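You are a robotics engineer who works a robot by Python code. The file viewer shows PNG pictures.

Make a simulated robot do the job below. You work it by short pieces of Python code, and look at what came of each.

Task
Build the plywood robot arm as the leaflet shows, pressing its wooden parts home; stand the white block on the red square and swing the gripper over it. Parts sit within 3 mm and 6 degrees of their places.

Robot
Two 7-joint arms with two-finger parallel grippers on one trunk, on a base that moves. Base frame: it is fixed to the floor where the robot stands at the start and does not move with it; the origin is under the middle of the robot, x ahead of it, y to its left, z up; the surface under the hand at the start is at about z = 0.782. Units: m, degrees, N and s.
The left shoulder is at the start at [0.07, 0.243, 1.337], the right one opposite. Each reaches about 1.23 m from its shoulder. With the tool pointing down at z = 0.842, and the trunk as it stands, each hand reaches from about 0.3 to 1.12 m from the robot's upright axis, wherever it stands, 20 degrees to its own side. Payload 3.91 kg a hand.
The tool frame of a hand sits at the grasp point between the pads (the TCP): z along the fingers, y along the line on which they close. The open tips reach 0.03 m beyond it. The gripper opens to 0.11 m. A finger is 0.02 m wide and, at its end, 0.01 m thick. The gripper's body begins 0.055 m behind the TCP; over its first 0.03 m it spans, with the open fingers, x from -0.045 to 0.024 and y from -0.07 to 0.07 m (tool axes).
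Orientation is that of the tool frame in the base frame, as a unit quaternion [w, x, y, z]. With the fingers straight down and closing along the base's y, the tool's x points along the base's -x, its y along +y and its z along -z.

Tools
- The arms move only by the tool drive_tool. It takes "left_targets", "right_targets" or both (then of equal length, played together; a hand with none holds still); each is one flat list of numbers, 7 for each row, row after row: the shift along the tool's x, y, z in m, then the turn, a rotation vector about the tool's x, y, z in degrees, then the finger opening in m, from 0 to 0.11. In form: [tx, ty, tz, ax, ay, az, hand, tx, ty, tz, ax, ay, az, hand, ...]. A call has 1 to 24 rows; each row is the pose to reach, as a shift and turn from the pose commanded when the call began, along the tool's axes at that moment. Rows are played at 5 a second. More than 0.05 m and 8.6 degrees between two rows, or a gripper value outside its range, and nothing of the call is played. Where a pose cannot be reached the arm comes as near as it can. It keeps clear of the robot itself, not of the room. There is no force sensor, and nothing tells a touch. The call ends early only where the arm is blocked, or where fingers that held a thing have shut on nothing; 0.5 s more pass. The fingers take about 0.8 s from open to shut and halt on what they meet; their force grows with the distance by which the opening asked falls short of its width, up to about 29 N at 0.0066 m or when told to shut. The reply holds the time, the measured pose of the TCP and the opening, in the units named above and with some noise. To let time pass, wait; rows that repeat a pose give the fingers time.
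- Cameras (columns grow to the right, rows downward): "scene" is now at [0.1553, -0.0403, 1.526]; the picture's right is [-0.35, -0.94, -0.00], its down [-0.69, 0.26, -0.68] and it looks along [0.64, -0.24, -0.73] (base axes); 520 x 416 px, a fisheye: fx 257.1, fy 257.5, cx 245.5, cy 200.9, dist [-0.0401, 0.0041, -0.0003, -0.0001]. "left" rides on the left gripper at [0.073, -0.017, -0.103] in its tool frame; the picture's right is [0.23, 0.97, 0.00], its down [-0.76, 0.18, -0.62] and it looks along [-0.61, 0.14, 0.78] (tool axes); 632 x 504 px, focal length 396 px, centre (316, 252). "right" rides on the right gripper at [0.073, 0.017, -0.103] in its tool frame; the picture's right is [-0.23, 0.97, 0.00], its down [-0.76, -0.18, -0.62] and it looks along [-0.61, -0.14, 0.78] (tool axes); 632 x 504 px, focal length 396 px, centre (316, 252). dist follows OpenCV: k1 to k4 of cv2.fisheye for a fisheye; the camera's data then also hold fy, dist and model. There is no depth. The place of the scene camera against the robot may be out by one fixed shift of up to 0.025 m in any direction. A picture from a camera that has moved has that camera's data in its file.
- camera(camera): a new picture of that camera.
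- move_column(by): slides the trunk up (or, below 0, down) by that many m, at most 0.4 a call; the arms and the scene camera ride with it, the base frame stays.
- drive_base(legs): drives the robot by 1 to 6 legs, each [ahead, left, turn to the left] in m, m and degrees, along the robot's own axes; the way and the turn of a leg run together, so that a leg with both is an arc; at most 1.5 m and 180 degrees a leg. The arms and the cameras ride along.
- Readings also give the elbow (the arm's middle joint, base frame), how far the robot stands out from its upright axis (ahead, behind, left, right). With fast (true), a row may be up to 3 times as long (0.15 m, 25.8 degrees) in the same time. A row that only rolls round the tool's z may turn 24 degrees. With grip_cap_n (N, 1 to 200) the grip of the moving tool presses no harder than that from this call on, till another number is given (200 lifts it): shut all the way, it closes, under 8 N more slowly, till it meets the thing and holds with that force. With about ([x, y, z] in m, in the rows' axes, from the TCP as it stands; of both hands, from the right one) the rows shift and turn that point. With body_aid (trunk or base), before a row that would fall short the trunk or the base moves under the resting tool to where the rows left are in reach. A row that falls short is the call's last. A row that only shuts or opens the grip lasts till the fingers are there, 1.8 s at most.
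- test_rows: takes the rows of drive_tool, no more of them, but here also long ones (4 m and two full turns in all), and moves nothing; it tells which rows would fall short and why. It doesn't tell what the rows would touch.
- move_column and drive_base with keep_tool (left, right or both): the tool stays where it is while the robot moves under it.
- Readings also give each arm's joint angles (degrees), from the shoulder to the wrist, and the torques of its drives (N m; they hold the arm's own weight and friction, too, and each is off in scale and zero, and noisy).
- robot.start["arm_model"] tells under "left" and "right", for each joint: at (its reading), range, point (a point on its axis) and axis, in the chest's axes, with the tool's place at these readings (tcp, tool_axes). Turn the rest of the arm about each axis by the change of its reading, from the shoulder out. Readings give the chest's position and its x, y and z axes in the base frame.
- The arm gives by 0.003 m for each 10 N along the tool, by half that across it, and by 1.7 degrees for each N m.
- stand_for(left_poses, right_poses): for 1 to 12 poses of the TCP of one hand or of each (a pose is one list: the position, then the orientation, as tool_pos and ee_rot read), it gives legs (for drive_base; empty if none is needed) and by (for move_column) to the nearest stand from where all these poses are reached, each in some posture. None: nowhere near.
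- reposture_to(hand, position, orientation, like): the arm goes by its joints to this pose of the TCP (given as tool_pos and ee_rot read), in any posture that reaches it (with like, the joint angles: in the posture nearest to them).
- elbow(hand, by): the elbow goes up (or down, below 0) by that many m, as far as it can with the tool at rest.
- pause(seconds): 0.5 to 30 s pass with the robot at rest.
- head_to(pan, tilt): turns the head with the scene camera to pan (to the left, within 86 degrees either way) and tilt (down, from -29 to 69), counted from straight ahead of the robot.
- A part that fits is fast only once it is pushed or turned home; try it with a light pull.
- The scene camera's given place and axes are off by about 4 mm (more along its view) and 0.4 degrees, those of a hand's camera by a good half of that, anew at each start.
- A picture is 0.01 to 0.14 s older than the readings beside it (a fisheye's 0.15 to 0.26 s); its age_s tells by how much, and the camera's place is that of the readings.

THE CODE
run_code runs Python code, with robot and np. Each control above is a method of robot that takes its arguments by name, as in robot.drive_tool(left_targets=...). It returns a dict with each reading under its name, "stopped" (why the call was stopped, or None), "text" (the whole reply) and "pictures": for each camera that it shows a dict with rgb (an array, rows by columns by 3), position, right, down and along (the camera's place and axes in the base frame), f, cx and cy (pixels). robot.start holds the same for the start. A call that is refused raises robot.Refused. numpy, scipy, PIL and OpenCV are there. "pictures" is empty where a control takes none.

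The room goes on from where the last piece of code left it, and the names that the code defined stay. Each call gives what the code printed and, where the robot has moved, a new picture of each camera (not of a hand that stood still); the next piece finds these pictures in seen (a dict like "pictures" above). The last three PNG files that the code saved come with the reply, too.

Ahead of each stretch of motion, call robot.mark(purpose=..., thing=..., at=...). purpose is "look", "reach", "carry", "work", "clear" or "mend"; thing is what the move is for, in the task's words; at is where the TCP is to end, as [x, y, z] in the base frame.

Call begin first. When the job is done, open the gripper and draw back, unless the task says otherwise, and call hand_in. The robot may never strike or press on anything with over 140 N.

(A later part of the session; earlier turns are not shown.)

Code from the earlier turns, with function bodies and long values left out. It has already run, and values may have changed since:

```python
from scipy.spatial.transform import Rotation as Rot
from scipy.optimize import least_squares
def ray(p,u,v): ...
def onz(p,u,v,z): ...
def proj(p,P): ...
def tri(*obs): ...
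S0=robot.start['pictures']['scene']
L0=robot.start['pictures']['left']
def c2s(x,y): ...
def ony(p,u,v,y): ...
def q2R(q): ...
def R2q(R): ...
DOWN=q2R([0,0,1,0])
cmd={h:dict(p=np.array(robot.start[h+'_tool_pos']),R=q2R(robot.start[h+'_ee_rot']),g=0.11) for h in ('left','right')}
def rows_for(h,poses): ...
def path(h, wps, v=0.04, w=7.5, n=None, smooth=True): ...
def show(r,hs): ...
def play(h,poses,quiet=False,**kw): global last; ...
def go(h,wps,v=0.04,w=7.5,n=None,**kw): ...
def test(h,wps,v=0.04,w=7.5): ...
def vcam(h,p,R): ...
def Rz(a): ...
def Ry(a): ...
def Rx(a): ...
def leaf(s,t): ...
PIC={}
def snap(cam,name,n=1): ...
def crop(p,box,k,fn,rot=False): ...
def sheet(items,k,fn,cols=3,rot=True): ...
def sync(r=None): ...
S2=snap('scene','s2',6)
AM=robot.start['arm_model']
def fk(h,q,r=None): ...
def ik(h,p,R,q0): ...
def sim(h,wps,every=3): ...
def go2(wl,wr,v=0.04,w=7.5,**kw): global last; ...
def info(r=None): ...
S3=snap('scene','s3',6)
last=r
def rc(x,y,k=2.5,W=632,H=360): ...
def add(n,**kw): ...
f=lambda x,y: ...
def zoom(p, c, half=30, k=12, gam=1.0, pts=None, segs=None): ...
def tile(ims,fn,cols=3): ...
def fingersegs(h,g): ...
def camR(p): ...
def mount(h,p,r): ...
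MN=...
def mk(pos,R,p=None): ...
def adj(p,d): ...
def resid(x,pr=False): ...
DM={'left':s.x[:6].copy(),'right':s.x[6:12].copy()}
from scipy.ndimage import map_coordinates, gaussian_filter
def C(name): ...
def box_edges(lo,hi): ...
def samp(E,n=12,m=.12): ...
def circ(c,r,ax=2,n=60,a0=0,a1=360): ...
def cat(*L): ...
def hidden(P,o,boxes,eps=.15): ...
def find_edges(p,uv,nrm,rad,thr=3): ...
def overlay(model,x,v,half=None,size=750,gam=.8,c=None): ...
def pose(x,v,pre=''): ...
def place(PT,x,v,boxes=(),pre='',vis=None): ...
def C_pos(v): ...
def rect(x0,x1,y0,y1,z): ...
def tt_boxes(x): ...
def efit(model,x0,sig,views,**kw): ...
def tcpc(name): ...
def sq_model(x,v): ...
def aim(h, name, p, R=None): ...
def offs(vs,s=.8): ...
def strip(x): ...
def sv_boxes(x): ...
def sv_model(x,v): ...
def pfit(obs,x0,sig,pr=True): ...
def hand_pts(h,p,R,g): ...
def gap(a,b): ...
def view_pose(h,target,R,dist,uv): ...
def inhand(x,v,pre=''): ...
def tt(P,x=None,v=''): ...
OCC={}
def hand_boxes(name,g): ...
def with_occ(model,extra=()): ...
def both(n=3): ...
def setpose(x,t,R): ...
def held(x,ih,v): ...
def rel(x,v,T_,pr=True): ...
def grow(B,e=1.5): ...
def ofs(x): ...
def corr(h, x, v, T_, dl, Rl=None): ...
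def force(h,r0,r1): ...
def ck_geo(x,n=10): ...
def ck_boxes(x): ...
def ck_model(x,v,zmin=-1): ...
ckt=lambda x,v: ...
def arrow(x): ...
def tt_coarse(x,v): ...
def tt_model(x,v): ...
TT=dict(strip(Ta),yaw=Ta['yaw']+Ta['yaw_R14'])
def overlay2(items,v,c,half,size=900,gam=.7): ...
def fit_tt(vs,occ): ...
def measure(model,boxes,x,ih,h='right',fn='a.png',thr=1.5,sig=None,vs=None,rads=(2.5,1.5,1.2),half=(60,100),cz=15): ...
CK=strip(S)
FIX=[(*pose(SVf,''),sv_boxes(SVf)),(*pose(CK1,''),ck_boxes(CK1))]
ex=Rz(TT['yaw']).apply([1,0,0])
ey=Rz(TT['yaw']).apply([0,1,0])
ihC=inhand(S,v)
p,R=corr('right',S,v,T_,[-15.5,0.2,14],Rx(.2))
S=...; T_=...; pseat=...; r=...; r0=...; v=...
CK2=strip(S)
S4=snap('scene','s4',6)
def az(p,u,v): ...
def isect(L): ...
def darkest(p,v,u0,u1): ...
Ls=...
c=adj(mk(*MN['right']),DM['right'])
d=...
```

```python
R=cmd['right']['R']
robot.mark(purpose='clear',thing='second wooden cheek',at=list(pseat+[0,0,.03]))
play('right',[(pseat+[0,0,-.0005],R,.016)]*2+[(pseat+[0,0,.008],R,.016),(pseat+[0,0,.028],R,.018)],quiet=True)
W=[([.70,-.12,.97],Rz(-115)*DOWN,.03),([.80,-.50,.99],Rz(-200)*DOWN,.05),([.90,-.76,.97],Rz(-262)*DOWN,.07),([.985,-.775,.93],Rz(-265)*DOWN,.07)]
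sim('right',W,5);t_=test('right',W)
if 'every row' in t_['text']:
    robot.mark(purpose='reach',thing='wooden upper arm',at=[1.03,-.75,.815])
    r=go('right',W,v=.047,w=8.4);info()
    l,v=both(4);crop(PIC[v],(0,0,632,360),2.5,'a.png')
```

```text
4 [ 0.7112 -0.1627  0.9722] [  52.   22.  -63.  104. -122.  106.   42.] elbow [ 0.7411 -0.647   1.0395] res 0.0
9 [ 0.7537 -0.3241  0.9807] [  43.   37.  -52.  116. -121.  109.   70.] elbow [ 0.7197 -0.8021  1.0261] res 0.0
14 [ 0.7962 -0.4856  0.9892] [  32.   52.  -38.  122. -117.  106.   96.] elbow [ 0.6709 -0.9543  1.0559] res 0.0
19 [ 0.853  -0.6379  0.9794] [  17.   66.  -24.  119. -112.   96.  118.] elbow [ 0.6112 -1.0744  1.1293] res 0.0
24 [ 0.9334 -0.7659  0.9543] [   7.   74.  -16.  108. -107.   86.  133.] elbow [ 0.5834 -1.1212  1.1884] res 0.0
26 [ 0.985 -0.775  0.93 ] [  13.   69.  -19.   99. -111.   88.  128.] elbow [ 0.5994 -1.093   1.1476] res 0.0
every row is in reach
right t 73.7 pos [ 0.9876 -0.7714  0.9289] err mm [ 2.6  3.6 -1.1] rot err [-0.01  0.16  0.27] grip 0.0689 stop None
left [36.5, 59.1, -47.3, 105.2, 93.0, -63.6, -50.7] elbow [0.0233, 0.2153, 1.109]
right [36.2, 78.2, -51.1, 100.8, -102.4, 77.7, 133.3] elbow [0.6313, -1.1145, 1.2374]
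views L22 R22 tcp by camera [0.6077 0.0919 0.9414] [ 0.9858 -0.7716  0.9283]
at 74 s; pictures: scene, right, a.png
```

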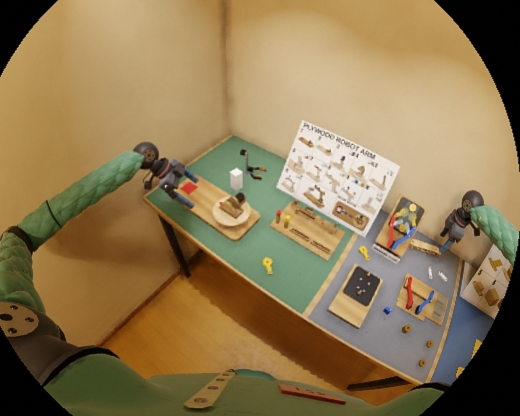

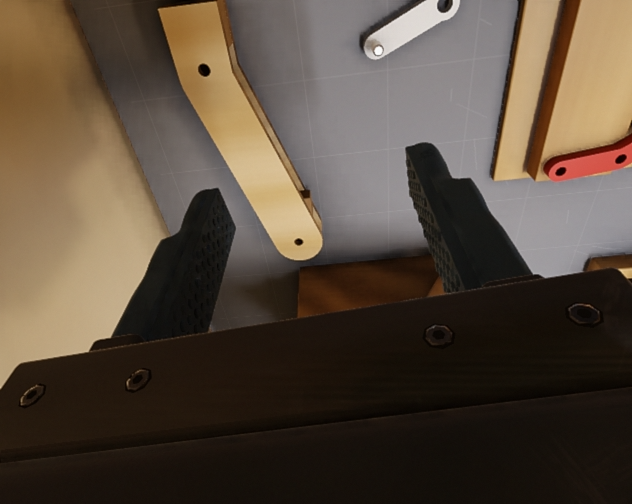

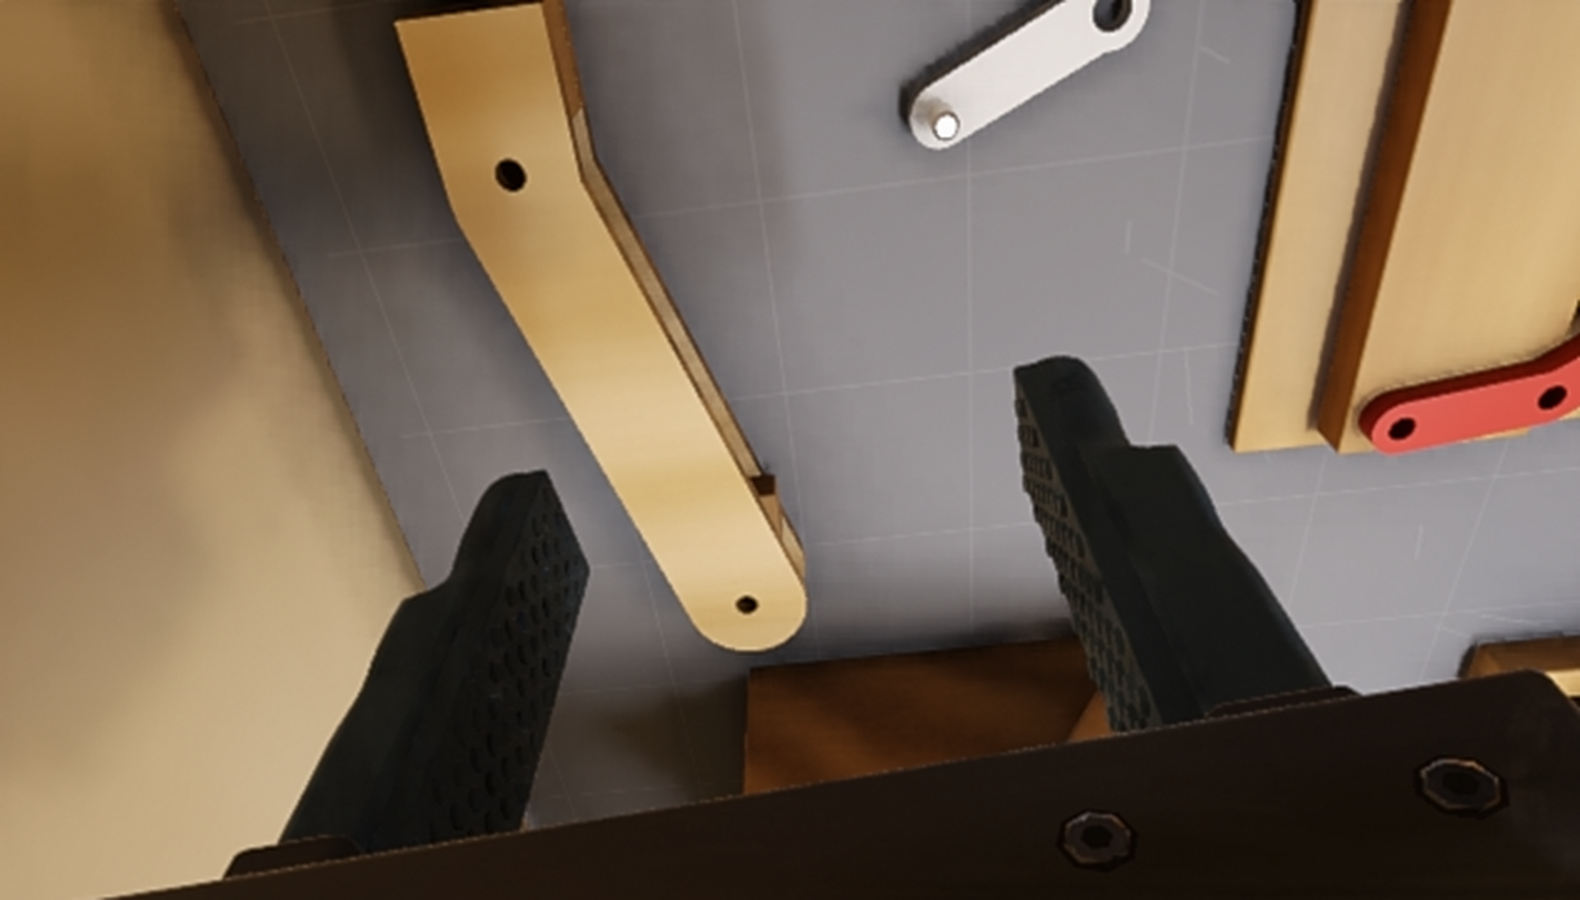

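```python
cR=C('R22');pp=lambda x,y,z=.804:onz(cR,(x+.5)/2.5,(y+.5)/2.5,z)*1000
Q=dict(f1=pp(395,22),f2=pp(543,4),k1=pp(457,213),k2=pp(582,177),h1=pp(510.5,175),h2=pp(747,604),sp=pp(775,485,.796))
for k,q in Q.items(): print(k,q)
print(np.linalg.norm(Q['f1']-Q['f2']),np.linalg.norm(Q['h1']-(Q['f1']+Q['f2'])/2),np.linalg.norm(Q['h2']-Q['h1']))
print('stand',pp(750,668,.782),pp(1078,636,.782),'wall',pp(175,0,.782),pp(425,590,.782))
RB=Rot.from_matrix(np.array([[0,0,-1],[-1,0,0],[0,1,0]]).T)
_pose=pose
def pose(x,v,pre=''):
    t,R=_pose(x,v,pre);return t,(R*x['RB'] if 'RB' in x else R)
def ua_geo(x,n=12):
    w,a,L,zh,r=x['w'],np.radians(x['a']),x['L'],x['zh'],x['r'];u=np.array([np.sin(a),np.cos(a)]);nn=np.array([np.cos(a),-np.sin(a)]);top=np.array([0,zh])+L*u
    k=(w-r*nn[0])/u[0];k1=np.array([0,zh])+r*nn+k*u;k2=np.array([0,zh])-r*nn-k*u
    out=[];nr=[]
    for f in(-x['t'],x['t']):
        F=lambda q:[f,q[0],q[1]]
        P,T=cat(samp([(F([-w,0]),F([w,0])),(F([w,0]),F(k1)),(F(k2),F([-w,0]))],n),samp([(F(k1),F(top+r*nn)),(F(top-r*nn),F(k2))],2*n,.05),circ(F(top),r,0,16,-x['a'],180-x['a']))
        out.append((P,T));nr.append((np.tile([np.sign(f),0,0],(len(P),1)),np.stack([0*T[:,0],T[:,2],-T[:,1]],1)))
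        for q,rh in(([0,zh],x['rh']),(top,x['rh2'])): out.append(circ(F(q),rh,0,14));nr.append((np.tile([np.sign(f),0,0],(14,1)),)*2)
    for k in(-1,1): out.append(samp([([-x['t'],k*w,0],[x['t'],k*w,0])],8));nr.append((np.tile([0,k,0],(8,1)),np.tile([0,0,-1],(8,1))))
    return cat(*out),cat(*nr)
def ua_model(x,v):
    (P,T),(n1,n2)=ua_geo(x);t,R=pose(x,v);D=R.inv().apply(C_pos(v)*1000-t)-P
    return place((P,T),x,v,vis=((D*n1).sum(1)>0)|((D*n2).sum(1)>0))
def ua_boxes(x):
    ta=np.tan(np.radians(x['a']));B=[([-x['t'],-x['w'],0],[x['t'],x['w'],30])]
    for z in np.arange(30,30+x['L']+2,10): B.append(([-x['t'],(z-25)*ta-14.5,z],[x['t'],(z-25)*ta+14.5,z+10]))
    return B
m=(Q['f1']+Q['f2'])/2;d=Q['h1']-m;ya=np.degrees(np.arctan2(d[1],d[0]))-90;d2=Q['h2']-Q['h1']
UA=dict(x=m[0],y=m[1],z=793,yaw=ya,RB=RB,w=14.5,a=np.degrees(np.arctan2(d2[1],d2[0]))-90-ya,L=np.linalg.norm(d2),zh=30,r=14.5,t=11,rh=3,rh2=3)
UA=efit(with_occ(ua_model),UA,dict(x=3,y=3,yaw=2,w=1,a=2,L=3,zh=1,r=1,rh=1,rh2=1),['R22'],rads=(3,2,1.5))
tile([overlay(ua_model,UA,'R22',size=1200)],'a.png')
def ua_grip(x,s=60,dx=-20.7):
    a=np.radians(x['a']);u=np.array([0,np.sin(a),np.cos(a)]);z=np.array([1.,0,0])
    return np.array([dx,0,x['zh']])+s*u,Rot.from_matrix(np.array([-u,np.cross(z,-u),z]).T)
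gl,gR=ua_grip(UA);t,Ru=pose(UA,'R22');pg=(t+Ru.apply(gl))/1000;Rg=Ru*gR
pf=tt(gl);Rf=Rz(TT['yaw'])*gR
print(pg,(Rg*DOWN.inv()).as_euler('ZYX',degrees=True),hand_pts('right',pg,Rg,.05).max(0),pf,hand_pts('right',pf,Rf,.03).min(0))
W=[([.88,-.76,.98],None,None),([.72,-.30,1.02],Rz(45)*Ry(45)*Rf,None),(pf+[0,0,.07],Rf,None),(pf,Rf,None)]
sim('right',W,4);t_=test('right',W)
```

```text
f1 [1055.0768 -829.7617  804.    ]
f2 [1025.3993 -828.6399  804.    ]
k1 [1055.4136 -793.4904  804.    ]
k2 [1026.3212 -796.8612  804.    ]
h1 [1041.3821 -799.3889  804.    ]
h2 [1010.1603 -678.6654  804.    ]
sp [ 997.1903 -711.5818  796.    ]
29.69863374845811 29.83375646766431 124.69555438763804
stand [1016.9111 -636.115   782.    ] [ 909.7296 -634.4869  782.    ] wall [1107.5847 -838.496   782.    ] [1111.6295 -681.968   782.    ]
x=1040.51(0.14) y=-829.50(0.11) yaw=-2.02(0.38) w=14.75(0.08) a=16.04(0.43) L=125.14(0.34) zh=30.19(0.19) r=15.99(0.09) rh=3.07(0.12) rh2=2.84(0.35)
{'R22': (161, 0.17)}
[ 1.027  -0.7411  0.8137] [104.0267   0.       0.    ] [ 1.1071 -0.6793  1.0537] [ 0.6733 -0.0017  0.9214] [ 0.4314 -0.0802  0.8097]
3 [ 0.8738 -0.7423  0.9815] [  34.   86.  -51.  117. -101.   74.  146.] elbow [ 0.5948 -1.1455  1.2975] res 0.0
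7 [ 0.8229 -0.5959  0.9943] [  27.   76.  -40.  127. -114.   72.  172.] elbow [ 0.6215 -1.1086  1.2089] res 0.0
11 [ 0.772  -0.4495  1.007 ] [  10.   33.  -13.  133. -145.   98.  172.] elbow [ 0.5291 -0.8976  0.8919] res 0.0
15 [ 0.7211 -0.3031  1.0197] [  10.   12.  -17.  132. -164.   93.  172.] elbow [ 0.4523 -0.7283  0.8196] res 37.8
19 [ 0.6988 -0.1644  1.007 ] [   9.    7.  -21.  123. -164.   67.  172.] elbow [ 0.4269 -0.6881  0.8116] res 186.0
23 [ 0.6771 -0.0259  0.9937] [  7. -23. -34.  93. -90. -63.  46.] elbow [ 0.2634 -0.4525  0.8538] res 0.0
26 [ 0.6733 -0.0017  0.9214] [ 10. -21. -37.  81. -96. -69.  61.] elbow [ 0.2912 -0.4528  0.8529] res 0.0
right hand would fall short: row 14, 15, 16, 17, 18, 19, 20, 21, 22, 23, 24 (row 14: joint 5, 7 at its end (1 is at the shoulder); short by 0.045 m and 5.0 degrees; another posture of the arm reaches the last pose; with body_aid the robot looks for a place from which the rows are in reach)
at 74 s; pictures: scene, a.png
```

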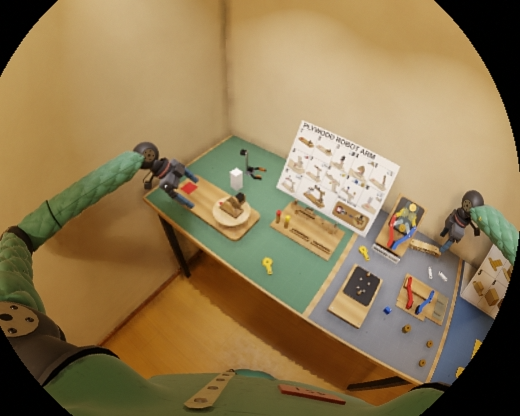

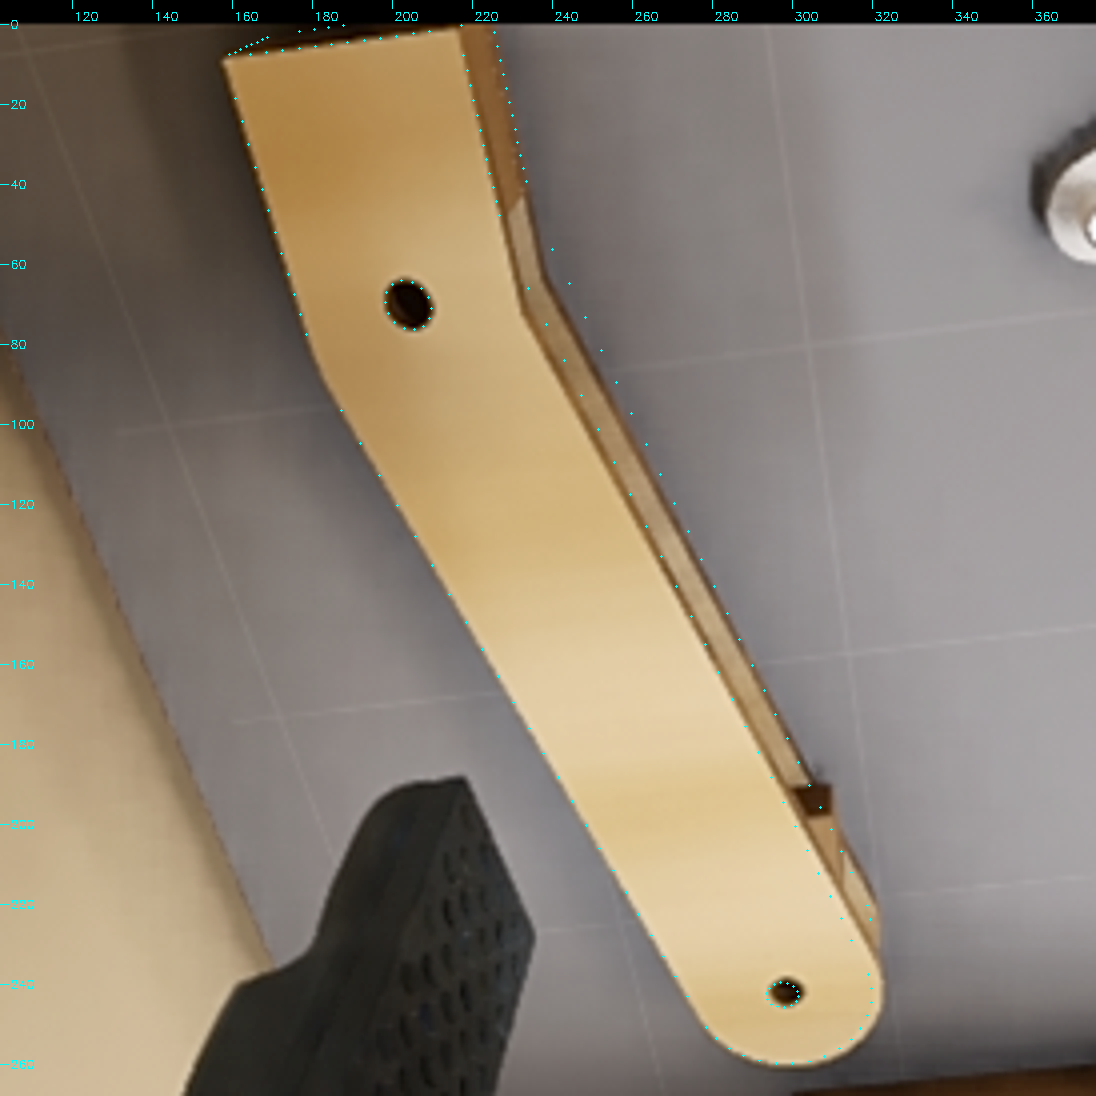

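```python
gl,gR=ua_grip(UA,70);pg=(t+Ru.apply(gl))/1000;Rg=Ru*gR;pf=tt(gl);Rf=Rz(TT['yaw'])*gR
def ik_el(h,p,R,q0,ez):
    rg=np.array(AM[h]['range'])
    def f(q):
        a,b,pts=fk(h,q);return np.r_[(a-p)*1000,np.degrees((b*R.inv()).as_rotvec())*5,(pts[3][2]-ez)*100]
    s=least_squares(f,np.clip(q0,rg[:,0]+.1,rg[:,1]-.1),bounds=(rg[:,0],rg[:,1]),max_nfev=60);return s.x,np.linalg.norm(s.fun[:6])
for dz in (0,.08):
  for ez in (.9,.95,1.0,1.1,1.2,1.3,1.35):
    q,e=ik_el('right',pf+[0,0,dz],Rf,[60,10,-70,90,-160 if ez<1.1 else -20,90,-120],ez);print(dz,ez,q.round(),round(e,1),fk('right',q)[2][3])
```

```text
0 0.9 [  85.  -15. -134.   81. -151.  115.  -57.] 8.2 [ 0.6664 -0.312   1.2692]
0 0.95 [  86.  -15. -134.   81. -150.  115.  -56.] 7.0 [ 0.6648 -0.31    1.272 ]
0 1.0 [  86.  -15. -135.   81. -149.  115.  -56.] 5.8 [ 0.6633 -0.3082  1.2745]
0 1.1 [ 54.  -0. -93.  82. 148. 115. -98.] 2.0 [ 0.6547 -0.4564  1.0142]
0 1.2 [ 54.  -0. -94.  82. 149. 115. -97.] 4.4 [ 0.6586 -0.4548  1.02  ]
0 1.3 [ 55.  -0. -95.  82. 150. 115. -96.] 7.1 [ 0.663  -0.4528  1.0268]
0 1.35 [ 56.  -0. -96.  82. 151. 115. -96.] 8.6 [ 0.6655 -0.4516  1.0307]
0.08 0.9 [  94.  -15. -133.   88. -144.  115.  -56.] 8.2 [ 0.6686 -0.3086  1.3511]
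0.08 0.95 [  95.  -15. -133.   88. -143.  115.  -55.] 7.2 [ 0.6673 -0.3075  1.3529]
0.08 1.0 [  95.  -15. -133.   88. -143.  115.  -55.] 6.3 [ 0.6661 -0.3064  1.3546]
0.08 1.1 [  53.    0.  -85.   88.  141.  115. -109.] 1.8 [ 0.6562 -0.4633  1.011 ]
0.08 1.2 [  53.    0.  -86.   88.  142.  115. -108.] 3.8 [ 0.6595 -0.4628  1.0151]
0.08 1.3 [  54.    0.  -86.   88.  143.  115. -108.] 6.0 [ 0.6631 -0.4623  1.0196]
0.08 1.35 [  54.    1.  -87.   88.  144.  115. -107.] 7.1 [ 0.665  -0.462   1.0221]
at 74 s; pictures: none, as the robot has not moved
```

```python
gl,gR=ua_grip(UA,58);pg=(t+Ru.apply(gl))/1000;Rg=Ru*gR;pf=tt(gl);Rf=Rz(TT['yaw'])*gR
print(pg,pf,hand_pts('right',pf,Rf,.03).min(0))
for dz in (0,.08):
  for ez in (.9,.95,.98):
    q,e=ik_el('right',pf+[0,0,dz],Rf,[40,0,-70,85,-45,-100,75],ez);print(dz,ez,q.round(),round(e,1),fk('right',q)[2][3])
pm=np.array([.85,-.70,.98]);q0,e=ik('right',pm,Rg,last['right_joint angles'])
ph=pf+[-.01,-.04,.08];q1,e=ik_el('right',ph,Rf,[40,0,-70,85,-45,-100,75],.96)
for s in np.linspace(0,1,9):
    a,b,pts=fk('right',q0+s*(q1-q0));Rp=b*gR.inv();ends=a+Rp.apply((np.array([[0,0,0],[0,39,165]])-gl)/1000)
    print(round(s,2),a.round(3),'z-axis',b.apply([0,0,1]).round(2),'elbow',pts[3].round(3),'ends',ends.round(3).ravel())
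c=vcam('right',pf+[0,0,.013],Rf);print(proj(c,[tt([-18.3,0,54]),tt([-18.3,15,47]),tt([-18.3,-15,47]),tt([-18.3,0,30])]))
for azm,tl,dist in [(-90,32,.30),(-100,32,.30),(-80,35,.32)]:
    RO2=Rz(azm)*Ry(-tl)*DOWN;pO2=view_pose('left',[.693,-.019,.86],RO2,dist,(310,110));c=vcam('left',pO2,RO2)
    q,e=ik('left',pO2,RO2,last['left_joint angles'])
    print(azm,pO2,c['position'],hand_pts('left',pO2,RO2,.11).max(0),hand_pts('left',pO2,RO2,.11).min(0),gap((pO2,RO2,.11),(pf,Rf,.04)),gap((pO2,RO2,.11),(pf+[0,0,.07],Rf,.04)),proj(c,[tt([0,35,150]),tt([0,0,0])]).round().ravel(),q.round(),fk('left',q)[2][3])
```

```text
[ 1.0275 -0.7431  0.8137] [ 0.6733 -0.0022  0.9195] [ 0.4314 -0.0807  0.8078]
0 0.9 [  34.   -3.  -70.   81.  -60. -100.   68.] 0.0 [ 0.5397 -0.4932  0.9   ]
0 0.95 [  44.   -1.  -82.   81.  -47. -109.   74.] 0.0 [ 0.604  -0.4811  0.95  ]
0 0.98 [  49.   -0.  -88.   81.  -40. -112.   78.] 0.0 [ 0.631  -0.4707  0.98  ]
0.08 0.9 [ 34.  -4. -65.  88. -63. -99.  59.] 0.0 [ 0.5321 -0.4844  0.9   ]
0.08 0.95 [  43.   -1.  -76.   88.  -51. -108.   65.] 0.0 [ 0.603  -0.4797  0.95  ]
0.08 0.98 [  48.   -0.  -81.   88.  -44. -112.   68.] 0.0 [ 0.6329 -0.4735  0.98  ]
0.0 [ 0.85 -0.7   0.98] z-axis [-0.  0. -1.] elbow [ 0.612 -1.13   1.268] ends [ 0.863 -0.786  0.959  0.83  -0.62   0.959]
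0.12 [ 0.846 -0.54   0.945] z-axis [-0.03  0.49 -0.87] elbow [ 0.648 -1.081  1.196] ends [ 0.87  -0.602  0.885  0.814 -0.463  0.965]
0.25 [ 0.837 -0.394  0.954] z-axis [-0.01  0.83 -0.55] elbow [ 0.676 -1.02   1.13 ] ends [ 0.867 -0.422  0.874  0.801 -0.336  1.005]
0.38 [ 0.832 -0.277  0.986] z-axis [ 0.1   0.98 -0.17] elbow [ 0.695 -0.947  1.074] ends [ 0.865 -0.274  0.903  0.798 -0.241  1.055]
0.5 [ 0.831 -0.192  1.018] z-axis [0.3  0.94 0.15] elbow [ 0.704 -0.865  1.027] ends [ 0.868 -0.17   0.939  0.8   -0.173  1.095]
0.62 [ 0.824 -0.132  1.033] z-axis [0.56 0.77 0.32] elbow [ 0.703 -0.778  0.992] ends [ 0.867 -0.105  0.959  0.8   -0.121  1.114]
0.75 [ 0.8   -0.09   1.029] z-axis [0.79 0.52 0.32] elbow [ 0.69  -0.687  0.969] ends [ 0.844 -0.071  0.953  0.786 -0.08   1.112]
0.88 [ 0.747 -0.06   1.014] z-axis [0.95 0.25 0.18] elbow [ 0.667 -0.597  0.959] ends [ 0.784 -0.057  0.932  0.749 -0.045  1.097]
1.0 [ 0.663 -0.042  0.999] z-axis [ 1.   -0.03 -0.  ] elbow [ 0.633 -0.509  0.96 ] ends [ 0.683 -0.059  0.914  0.685 -0.02   1.079]
[[262.6953  84.1592]
 [323.0859  57.6841]
 [199.8836  50.6971]
 [259.2508 -31.0825]]
-90 [0.6909 0.0957 1.0021] [0.6752 0.212  1.0506] [0.7679 0.2653 1.2321] [0.6139 0.0714 0.9714] 0.03 0.003 [295. 258. 315.  81.] [ 54.  45. -54.  88.  97. -94. -82.] [0.1929 0.2072 1.1148]
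-100 [0.7109 0.0944 1.0021] [0.7156 0.2116 1.0506] [0.8016 0.27   1.2321] [0.6332 0.0587 0.9714] 0.04 0.018 [284. 256. 315.  81.] [ 57.  41. -56.  83.  97. -99. -91.] [0.2298 0.1973 1.1187]
-80 [0.6658 0.1164 1.0078] [0.6298 0.2305 1.0501] [0.7435 0.301  1.2331] [0.5743 0.0798 0.9775] 0.038 0.004 [304. 254. 315.  82.] [ 51.  49. -51.  91.  99. -89. -75.] [0.1489 0.2167 1.1139]
at 74 s; pictures: none, as the robot has not moved
```

```python
p,R=aim('right','R22',pg,Rg)
r=go('right',[(p+[-.002,0,.055],R,.06),(p+[-.001,0,.03],R,.056)],v=.03)
l,v=both(4);vs=['R22',v]
UA2=efit(with_occ(ua_model),UA,dict(x=3,y=3,z=1,yaw=2,w=1,a=2,L=3,zh=1,r=1,t=1,rh=1,rh2=1,**offs(vs,1)),vs,rads=(5,3,2,1.5))
ih=inhand(UA2,v);print(ih[0],ih[1].inv().apply(-ih[0]),gl)
tile([overlay(with_occ(ua_model),UA2,v,half=200,c=(250,190),size=1200)],'a.png')
```

```text
right t 75.9 pos [ 1.0265 -0.7442  0.8431] err mm [ 0.8  2.3 -2.3] rot err [0.08 0.05 0.14] grip 0.0551 stop None
views L23 R23 tcp by camera [0.6077 0.0918 0.9414] [ 1.0245 -0.744   0.8425]
x=1040.91(0.74) y=-829.86(0.71) z=792.94(0.92) yaw=-1.86(0.36) w=14.75(0.12) a=15.93(0.39) L=125.18(0.76) zh=30.22(0.27) r=16.11(0.11) t=11.02(0.35) rh=3.22(0.06) rh2=2.80(0.30) oxR22=-0.37(0.71) oyR22=0.35(0.70) ozR22=0.06(0.85) oxR23=0.42(0.70) oyR23=-0.39(0.70) ozR23=-0.12(0.68)
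{'R22': (154, 0.17), 'R23': (77, 0.18)}
[87.8725  4.5716 49.3761] [-49.6394  19.6048  85.6274] [-20.7     16.0287  85.9322]
at 76 s; pictures: scene, right, a.png
```

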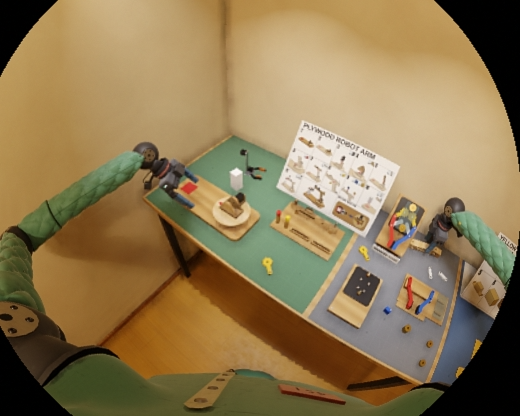

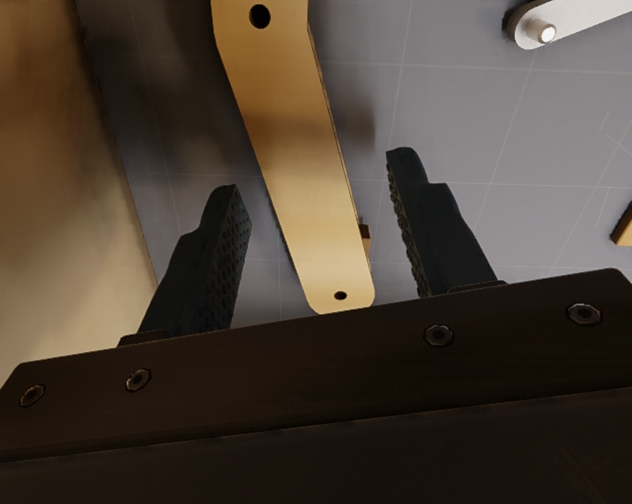

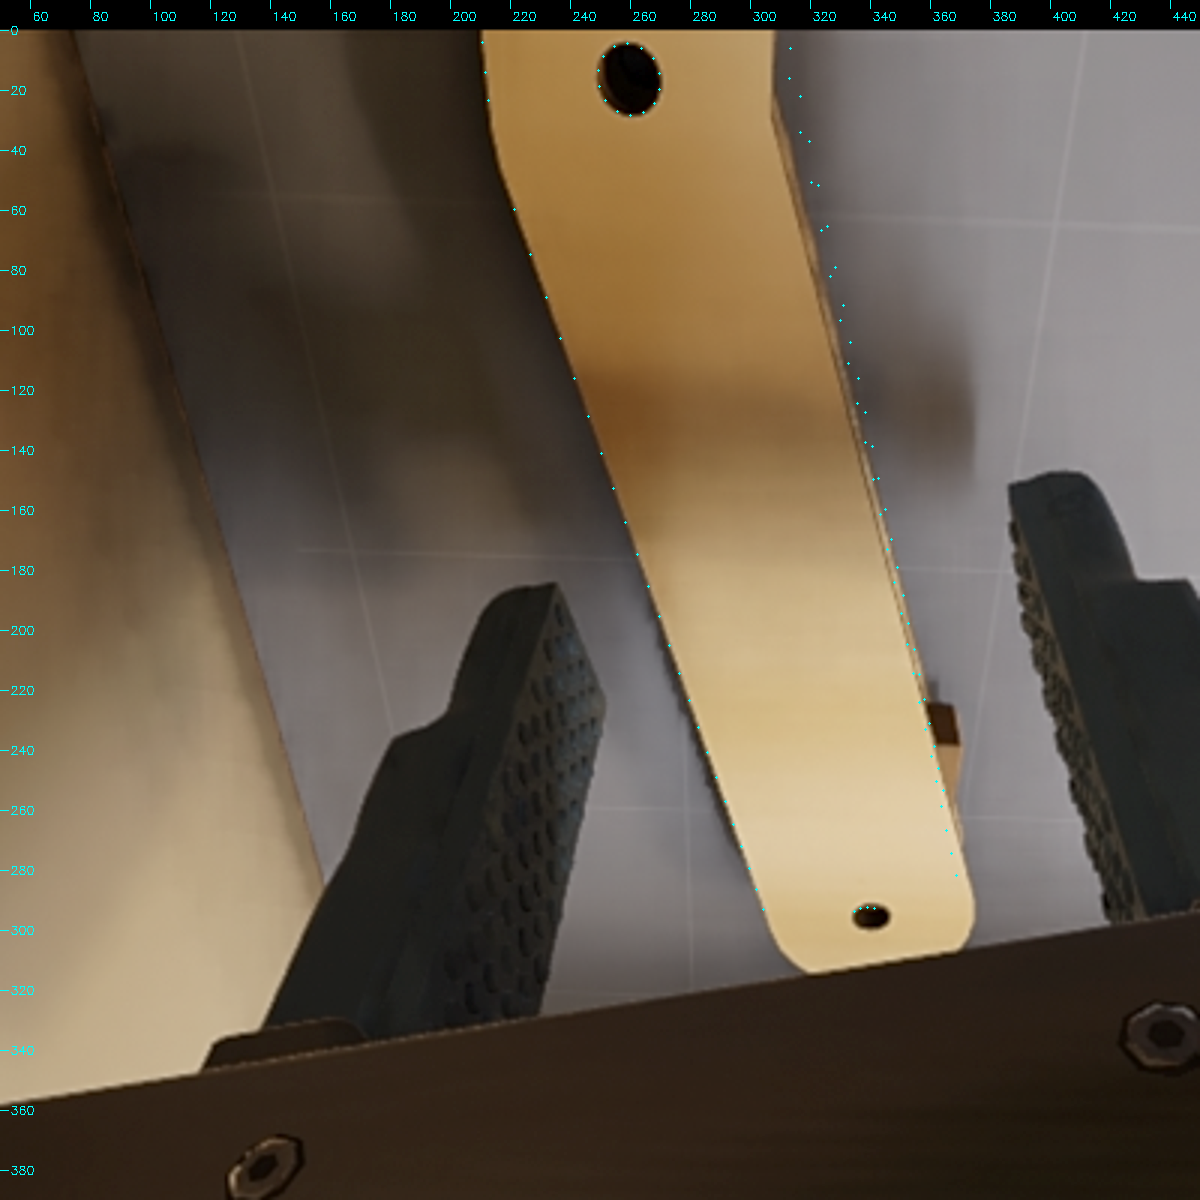

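```python
def ua_geo(x,n=12):
    w,a,L,zh,r=x['w'],np.radians(x['a']),x['L'],x['zh'],x['r'];u=np.array([np.sin(a),np.cos(a)]);nn=np.array([np.cos(a),-np.sin(a)]);top=np.array([0,zh])+L*u
    k1=np.array([w,x['k1']]);k2=np.array([-w,x['k2']])
    out=[];nr=[]
    for f in(-x['t'],x['t']):
        F=lambda q:[f,q[0],q[1]]
        P,T=cat(samp([(F([-w,0]),F([w,0])),(F([w,0]),F(k1)),(F(k2),F([-w,0]))],n),samp([(F(k1),F(top+r*nn)),(F(top-r*nn),F(k2))],2*n,.05),circ(F(top),r,0,16,-x['a'],180-x['a']))
        out.append((P,T));nr.append((np.tile([np.sign(f),0,0],(len(P),1)),np.stack([0*T[:,0],T[:,2],-T[:,1]],1)))
        for q,rh in(([0,zh],x['rh']),(top,x['rh2'])): out.append(circ(F(q),rh,0,14));nr.append((np.tile([np.sign(f),0,0],(14,1)),)*2)
    for k in(-1,1): out.append(samp([([-x['t'],k*w,0],[x['t'],k*w,0])],8));nr.append((np.tile([0,k,0],(8,1)),np.tile([0,0,-1],(8,1))))
    return cat(*out),cat(*nr)
def hand_boxes(name,g):
    a,R=tcpc(name);a=a*1000;g=g*1000
    B=[([-47,-72,-135],[24,72,-55])]
    for lo,hi in [([-11,g/2+.4,5],[11,g/2+12,30.5]),([-13,g/2+.4,-60],[13,g/2+19,8])]:
        B+=[(lo,hi),([lo[0],-hi[1],lo[2]],[hi[0],-lo[1],hi[2]])]
    return [(a,R,B)]
OCC['R23']=hand_boxes('R23',.055)
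udim=dict(w=.5,a=1,L=2,zh=.3,r=.5,t=.5,rh=.5,rh2=.5,k1=2,k2=2)
UA2=efit(with_occ(ua_model),dict(UA2,k1=32,k2=36,zh=30),dict(x=3,y=3,z=1,yaw=2,**udim,**offs(vs,1)),vs,rads=(3,2,1.5))
UA=strip(UA2);gl,gR=ua_grip(UA,58);gl=gl+[0,-1.0,0];t,Ru=pose(UA2,v);pg=(t+Ru.apply(gl))/1000;Rg=Ru*gR;print(pg)
p,R=aim('right',v,pg+[0,0,.0007],Rg)
r=go('right',[(p,R,.046)],v=.02)
r=play('right',[(p,R,0)])
l,v=both(4)
U3=efit(with_occ(ua_model),UA,dict(x=3,y=3,z=2,yaw=2,rx=1,ry=1),[v],rads=(8,5,3,2,1.5))
ihU=inhand(U3,v);print(ihU[1].inv().apply(-ihU[0]),gl,np.degrees((ihU[1]*gR).as_rotvec()))
tile([overlay(with_occ(ua_model),U3,v,half=180,c=(300,180),size=1100)],'a.png')
```

```text
x=1040.89(0.73) y=-829.78(0.70) z=793.27(0.86) yaw=-1.90(0.36) w=14.74(0.10) a=16.37(0.38) L=124.87(0.68) zh=30.05(0.20) r=17.08(0.12) t=10.56(0.34) rh=3.22(0.06) rh2=2.88(0.11) k1=33.22(0.52) k2=36.84(0.54) oxR22=-0.40(0.70) oyR22=0.28(0.70) ozR22=0.30(0.78) oxR23=0.44(0.70) oyR23=-0.31(0.70) ozR23=-0.03(0.63)
{'R22': (166, 0.16), 'R23': (109, 0.12)}
[ 1.0288 -0.7439  0.8139]
right t 76.9 pos [ 1.0299 -0.7442  0.8163] err mm [-0.1  2.2 -1.3] rot err [ 0.35 -0.   -0.01] grip 0.0461 stop None
right t 77.9 pos [ 1.0303 -0.744   0.8164] err mm [ 0.3  2.4 -1.2] rot err [-0.06  0.03 -0.01] grip 0.0307 stop None
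views L24 R24 tcp by camera [0.6077 0.0918 0.9414] [ 1.029  -0.7438  0.815 ]
x=1041.44(0.13) y=-829.08(0.19) z=791.90(0.61) yaw=-2.20(0.14) rx=0.76(0.60) ry=-1.38(0.32)
{'R24': (63, 0.15)}
[-22.3011  15.1561  85.0008] [-20.7     15.3473  85.7033] [ 1.6417 -0.5059  0.1725]
at 78 s; pictures: scene, right, a.png
```

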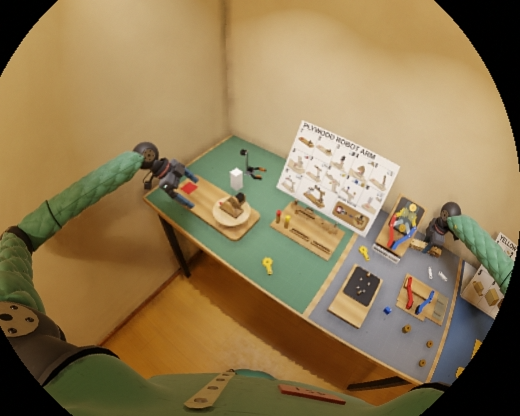

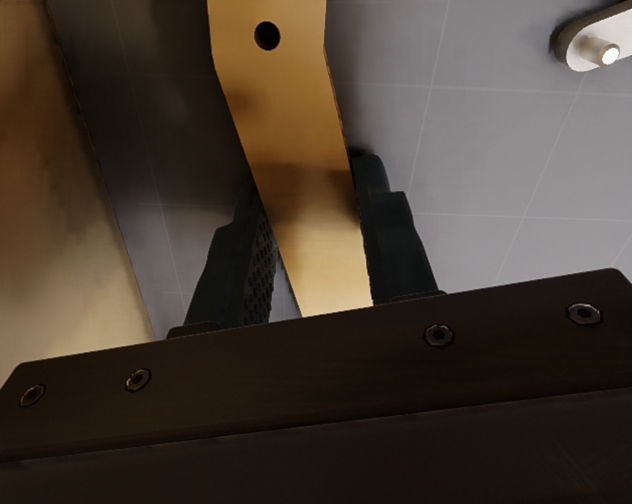

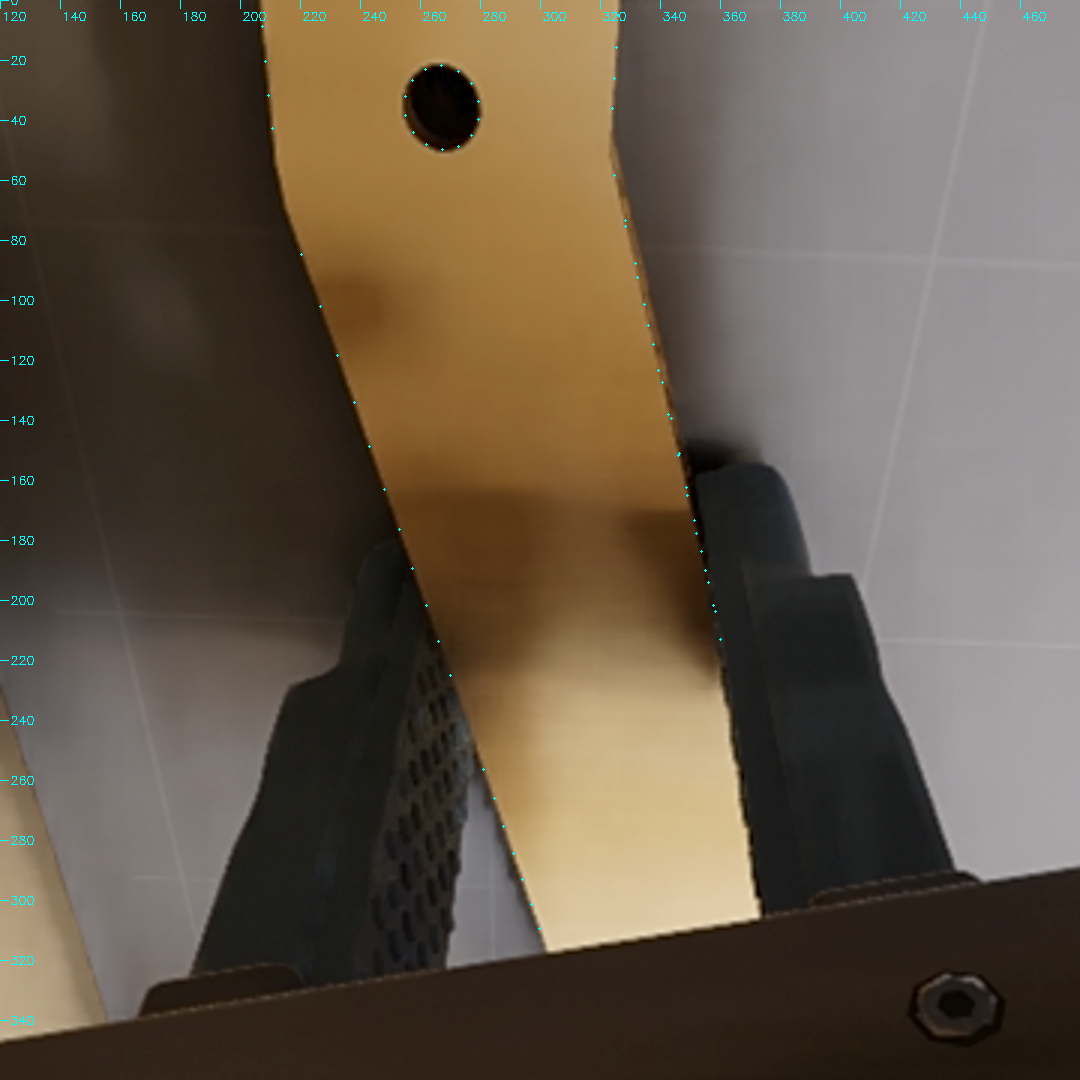

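```python
RO2=Rz(-98)*Ry(-40)*DOWN;pO2=view_pose('left',[.693,-.019,.86],RO2,.32,(310,115))
ph=pf+[-.01,-.07,.11]
print(pO2,hand_pts('left',pO2,RO2,.11).max(0),hand_pts('left',pO2,RO2,.11).min(0),[gap((pO2,RO2,.11),(q,Rf,.04)) for q in(pf,pf+[0,0,.07],ph)])
robot.mark(purpose='carry',thing='wooden upper arm',at=list(pf))
c=cmd['right']
play('right',[(c['p']+[-.001,-.002,.01],c['R'],0)],quiet=True)
r=go2([(pO2,RO2,None)],[([1.01,-.77,.88],None,None),([.93,-.785,.98],None,None),([.80,-.72,1.04],None,None)],v=.04)
info()
q0=np.array(last['right_joint angles']);q1,e=ik_el('right',ph,Rf,[40,0,-70,85,-45,-100,75],.965);print(q1.round(),e)
for s in np.linspace(0,1,9):
    a,b,pts=fk('right',q0+s*(q1-q0));Rp=b*gR.inv();ends=a+Rp.apply((np.array([[0,0,0],[0,39,165]])-gl)/1000)
    print(round(s,2),a.round(3),'elbow',pts[3].round(3),'ends',ends.round(3).ravel(),hand_pts('right',a,b,.03).min(0)[2].round(3))
```

```text
[0.7102 0.1323 0.9922] [0.7998 0.3299 1.2081] [0.6326 0.0963 0.9627] [0.049, 0.044, 0.122]
left t 81.7 pos [0.7085 0.1342 0.9923] err mm [-1.7  1.9  0.1] rot err [-0.06 -0.01  0.15] grip 0.11 stop None
right t 81.7 pos [ 0.8017 -0.7211  1.0374] err mm [ 1.7 -1.1 -2.6] rot err [ 0.1   0.05 -0.01] grip 0.0307 stop None
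left [55.1, 42.0, -52.6, 77.3, 102.5, -100.6, -94.8] elbow [0.2215, 0.1977, 1.115]
right [34.0, 90.9, -47.8, 129.9, -98.8, 78.8, 144.0] elbow [0.5793, -1.1646, 1.3356]
[  46.    6.  -79.  100.  -48. -115.   62.] 0.022197811574535688
0.0 [ 0.792 -0.72   1.046] elbow [ 0.576 -1.161  1.337] ends [ 0.805 -0.807  1.025  0.772 -0.64   1.025] 1.016
0.12 [ 0.797 -0.569  1.011] elbow [ 0.62  -1.123  1.254] ends [ 0.822 -0.63   0.95   0.764 -0.493  1.032] 0.976
0.25 [ 0.8   -0.431  1.02 ] elbow [ 0.657 -1.067  1.178] ends [ 0.828 -0.456  0.939  0.762 -0.375  1.072] 0.971
0.38 [ 0.806 -0.321  1.049] elbow [ 0.684 -0.997  1.111] ends [ 0.838 -0.313  0.966  0.77  -0.288  1.119] 0.95
0.5 [ 0.815 -0.239  1.076] elbow [ 0.701 -0.914  1.054] ends [ 0.853 -0.212  0.999  0.783 -0.224  1.153] 0.937
0.62 [ 0.817 -0.18   1.084] elbow [ 0.707 -0.822  1.011] ends [ 0.86  -0.149  1.012  0.791 -0.173  1.165] 0.927
0.75 [ 0.798 -0.134  1.072] elbow [ 0.699 -0.726  0.981] ends [ 0.843 -0.112  0.998  0.783 -0.126  1.156] 0.918
0.88 [ 0.748 -0.097  1.049] elbow [ 0.68  -0.627  0.965] ends [ 0.786 -0.093  0.968  0.749 -0.084  1.133] 0.913
1.0 [ 0.663 -0.072  1.029] elbow [ 0.647 -0.531  0.964] ends [ 0.684 -0.088  0.944  0.685 -0.05   1.109] 0.918
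at 82 s; pictures: scene, right, left
```

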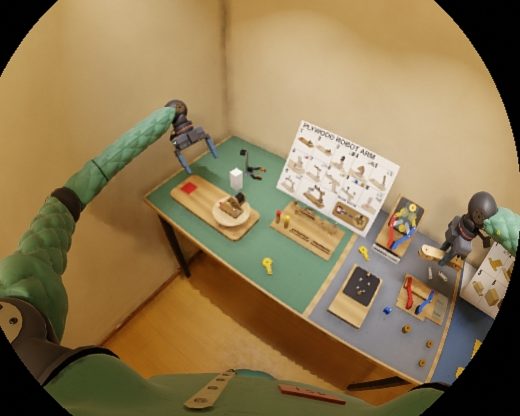

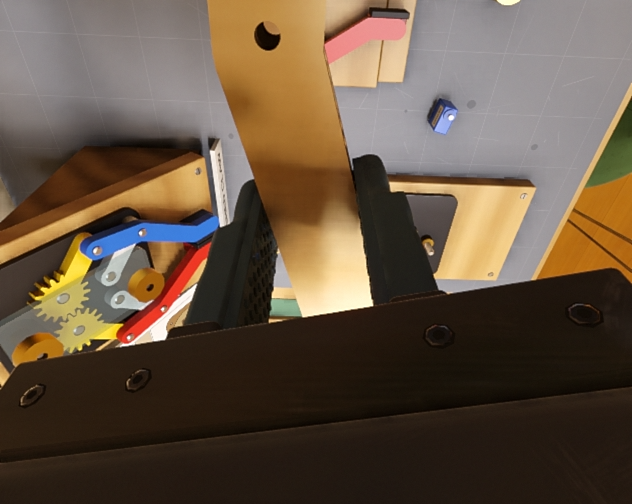

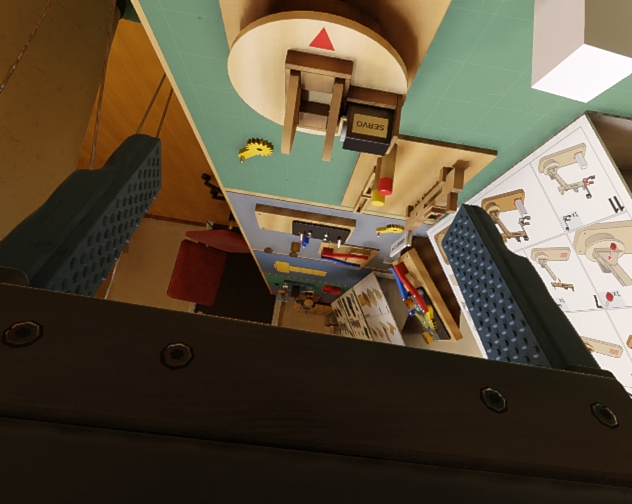

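```python
both(4)
ph=pf+[0,-.05,.10];q1,e=ik_el('right',ph,Rf,[40,0,-70,85,-45,-100,75],.945);print(q1.round(),e)
r=robot.reposture_to(hand='right',position=[float(a) for a in ph],orientation=R2q(Rf),like=[float(a) for a in q1]);last=r
print(r['text'])
cmd['right']['p']=np.array(r['right_tool_pos']);cmd['right']['R']=q2R(r['right_ee_rot'])
```

```text
views L25 R25 tcp by camera [0.7088 0.1339 0.9917] [ 0.8007 -0.7212  1.0373]
[  43.    4.  -75.   96.  -51. -111.   61.] 3.3488311746261304e-12
Traceback (most recent call last):
  File "code56", line 4, in <module>
    r=robot.reposture_to(hand='right',position=[float(a) for a in ph],orientation=R2q(Rf),like=[float(a) for a in q1]);last=r
Refused: it found no way there; nothing moved
at 82 s; pictures: scene
```

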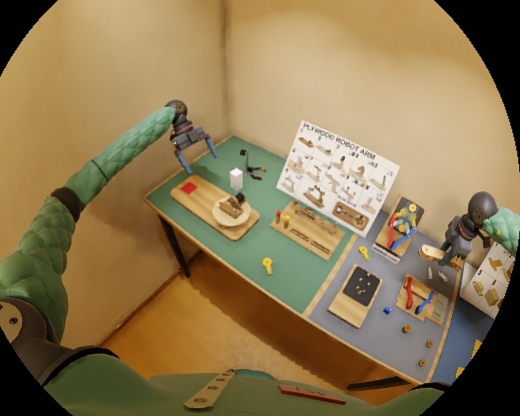

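```python
def jrows(h,qs,p1,R1,g,v=.045,w=8.0):
    # tool poses along a joint path (list of joint vectors), pinned to the commanded start and to p1,R1
    qs=np.array(qs,float);S_=np.linspace(0,1,201);Q=np.stack([np.interp(S_,np.linspace(0,1,len(qs)),qs[:,i]) for i in range(7)],1)
    F=[fk(h,q)[:2] for q in Q];c=cmd[h]
    d0,d1=c['p']-F[0][0],p1-F[-1][0];r0_,r1_=(c['R']*F[0][1].inv()).as_rotvec(),(R1*F[-1][1].inv()).as_rotvec()
    W=[(a+(1-s)*d0+s*d1,Rot.from_rotvec((1-s)*r0_+s*r1_)*b,g) for (a,b),s in zip(F,S_)][1:]
    return path(h,W,v,w)
def test_poses(h,ps):
    if len(ps)>24: ps=[ps[int(round(i))] for i in np.linspace(0,len(ps)-1,24)]
    r=robot.test_rows(**{h+'_targets':rows_for(h,ps)});print(r['text']);return 'every row' in r['text']
ps=jrows('right',[q0,q1],ph,Rf,0);print(len(ps))
test_poses('right',ps);test_poses('right',ps+[(pf+[0,0,.07],Rf,0),(pf+[0,0,.03],Rf,0),(pf,Rf,0),(pf,Rf,0)])
print(robot.stand_for(right_poses=[list(map(float,ph))+R2q(Rf),list(map(float,pf))+R2q(Rf)]))
```

```text
25
every row is in reach
every row is in reach
{'stopped': None, 'text': 'legs: []\nby: 0.0', 'legs': [], 'by': 0.0, 'pictures': {}}
at 82 s; pictures: scene
```

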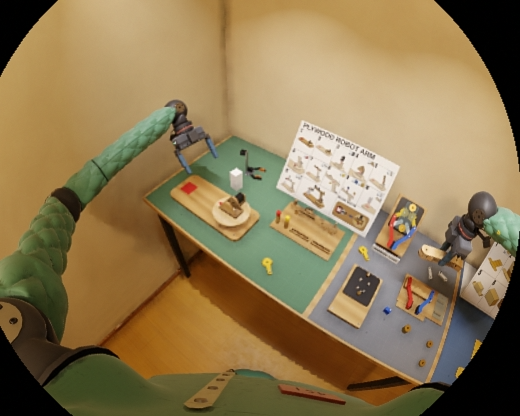

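```python
r=play('right',ps[:16]);info()
```

```text
t: 85.5
left_tool_pos: [0.7075, 0.1354, 0.9898]
left_ee_rot: [0.226, 0.708, 0.618, -0.258]
left_grip_width: 0.11
left_joint angles: [55.1, 41.9, -52.6, 77.7, 102.4, -100.6, -94.3]
left_joint torques: [46.26, 12.91, 12.56, 5.63, 0.72, 0.04, -0.54]
left_elbow: [0.2215, 0.1977, 1.115]
right_tool_pos: [0.8334, -0.2126, 1.0664]
right_ee_rot: [0.737, -0.445, 0.42, 0.288]
right_grip_width: 0.0307
right_joint angles: [15.0, 24.4, -27.0, 112.5, -121.7, 8.2, 128.4]
right_joint torques: [30.75, 5.16, 10.76, 16.53, -0.87, -0.51, 0.22]
right_elbow: [0.5363, -0.8048, 0.8642]
right joints allow a turn about the tool's z of: [80.0, -340.0]
trunk travel left (down, up): [-0.782, 0.158]
robot x, y, heading: [0.1125, -0.5182, 28.3]
stands out: [0.963, 0.27, 0.683, 0.539]
chest position: [0.1256, -0.509, 1.3347]
chest axes: [[0.8808, 0.4733, -0.0077], [-0.4734, 0.8809, -0.0038], [0.005, 0.007, 1.0]]
head pan, tilt: [9.9, 47.0]
stopped in row 16 (right hand): the arm was blocked; the commanded pose is now the measured one
right t 85.5 pos [ 0.8334 -0.2126  1.0664] err mm [  2.1 -24.5  -2.1] rot err [-5.84 -1.39  7.26] grip 0.0307 stop stopped in row 16 (right hand): the arm was blocked; the commanded pose is now the measured one
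left [55.1, 41.9, -52.6, 77.7, 102.4, -100.6, -94.3] elbow [0.2215, 0.1977, 1.115]
right [15.0, 24.4, -27.0, 112.5, -121.7, 8.2, 128.4] elbow [0.5363, -0.8048, 0.8642]
at 86 s; pictures: scene, right
```

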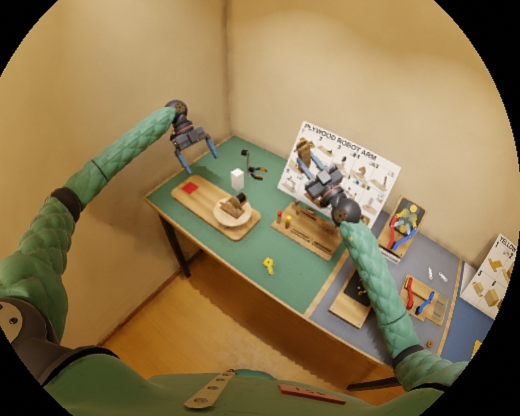

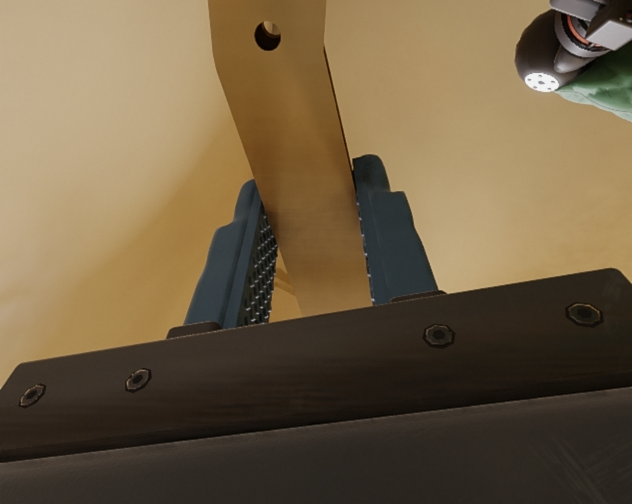

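```python
robot.mark(purpose='mend',thing='right elbow: lift it clear of the table',at=list(cmd['right']['p']))
r=robot.move_column(by=0.15,keep_tool='both');last=r;print(r['text']);sync()
S5=snap('scene','s5',6)
tile([zoom(S5,(390,320),70,7,.9)],'a.png')
```

```text
t: 88.4
left_tool_pos: [0.7081, 0.135, 0.9891]
left_ee_rot: [0.224, 0.709, 0.617, -0.259]
left_grip_width: 0.11
left_joint angles: [49.3, 38.2, -55.6, 68.4, 97.6, -94.1, -104.7]
left_joint torques: [44.68, 16.52, 11.87, 5.38, 0.56, -0.07, -0.48]
left_elbow: [0.2296, 0.1642, 1.2132]
right_tool_pos: [0.8371, -0.2139, 1.0662]
right_ee_rot: [0.736, -0.446, 0.42, 0.288]
right_grip_width: 0.0307
right_joint angles: [21.5, 34.7, -49.4, 100.0, -123.0, -17.4, 135.2]
right_joint torques: [37.11, 9.39, 14.49, 13.49, -0.14, -0.9, 0.19]
right_elbow: [0.5957, -0.8615, 1.0693]
trunk travel left (down, up): [-0.932, 0.008]
robot x, y, heading: [0.1127, -0.5185, 28.2]
stands out: [0.96, 0.27, 0.649, 0.625]
chest position: [0.1296, -0.5129, 1.4875]
chest axes: [[0.881, 0.4731, -0.009], [-0.4731, 0.881, -0.0008], [0.0075, 0.005, 1.0]]
head pan, tilt: [9.9, 47.0]
at 88 s; pictures: scene, a.png
```

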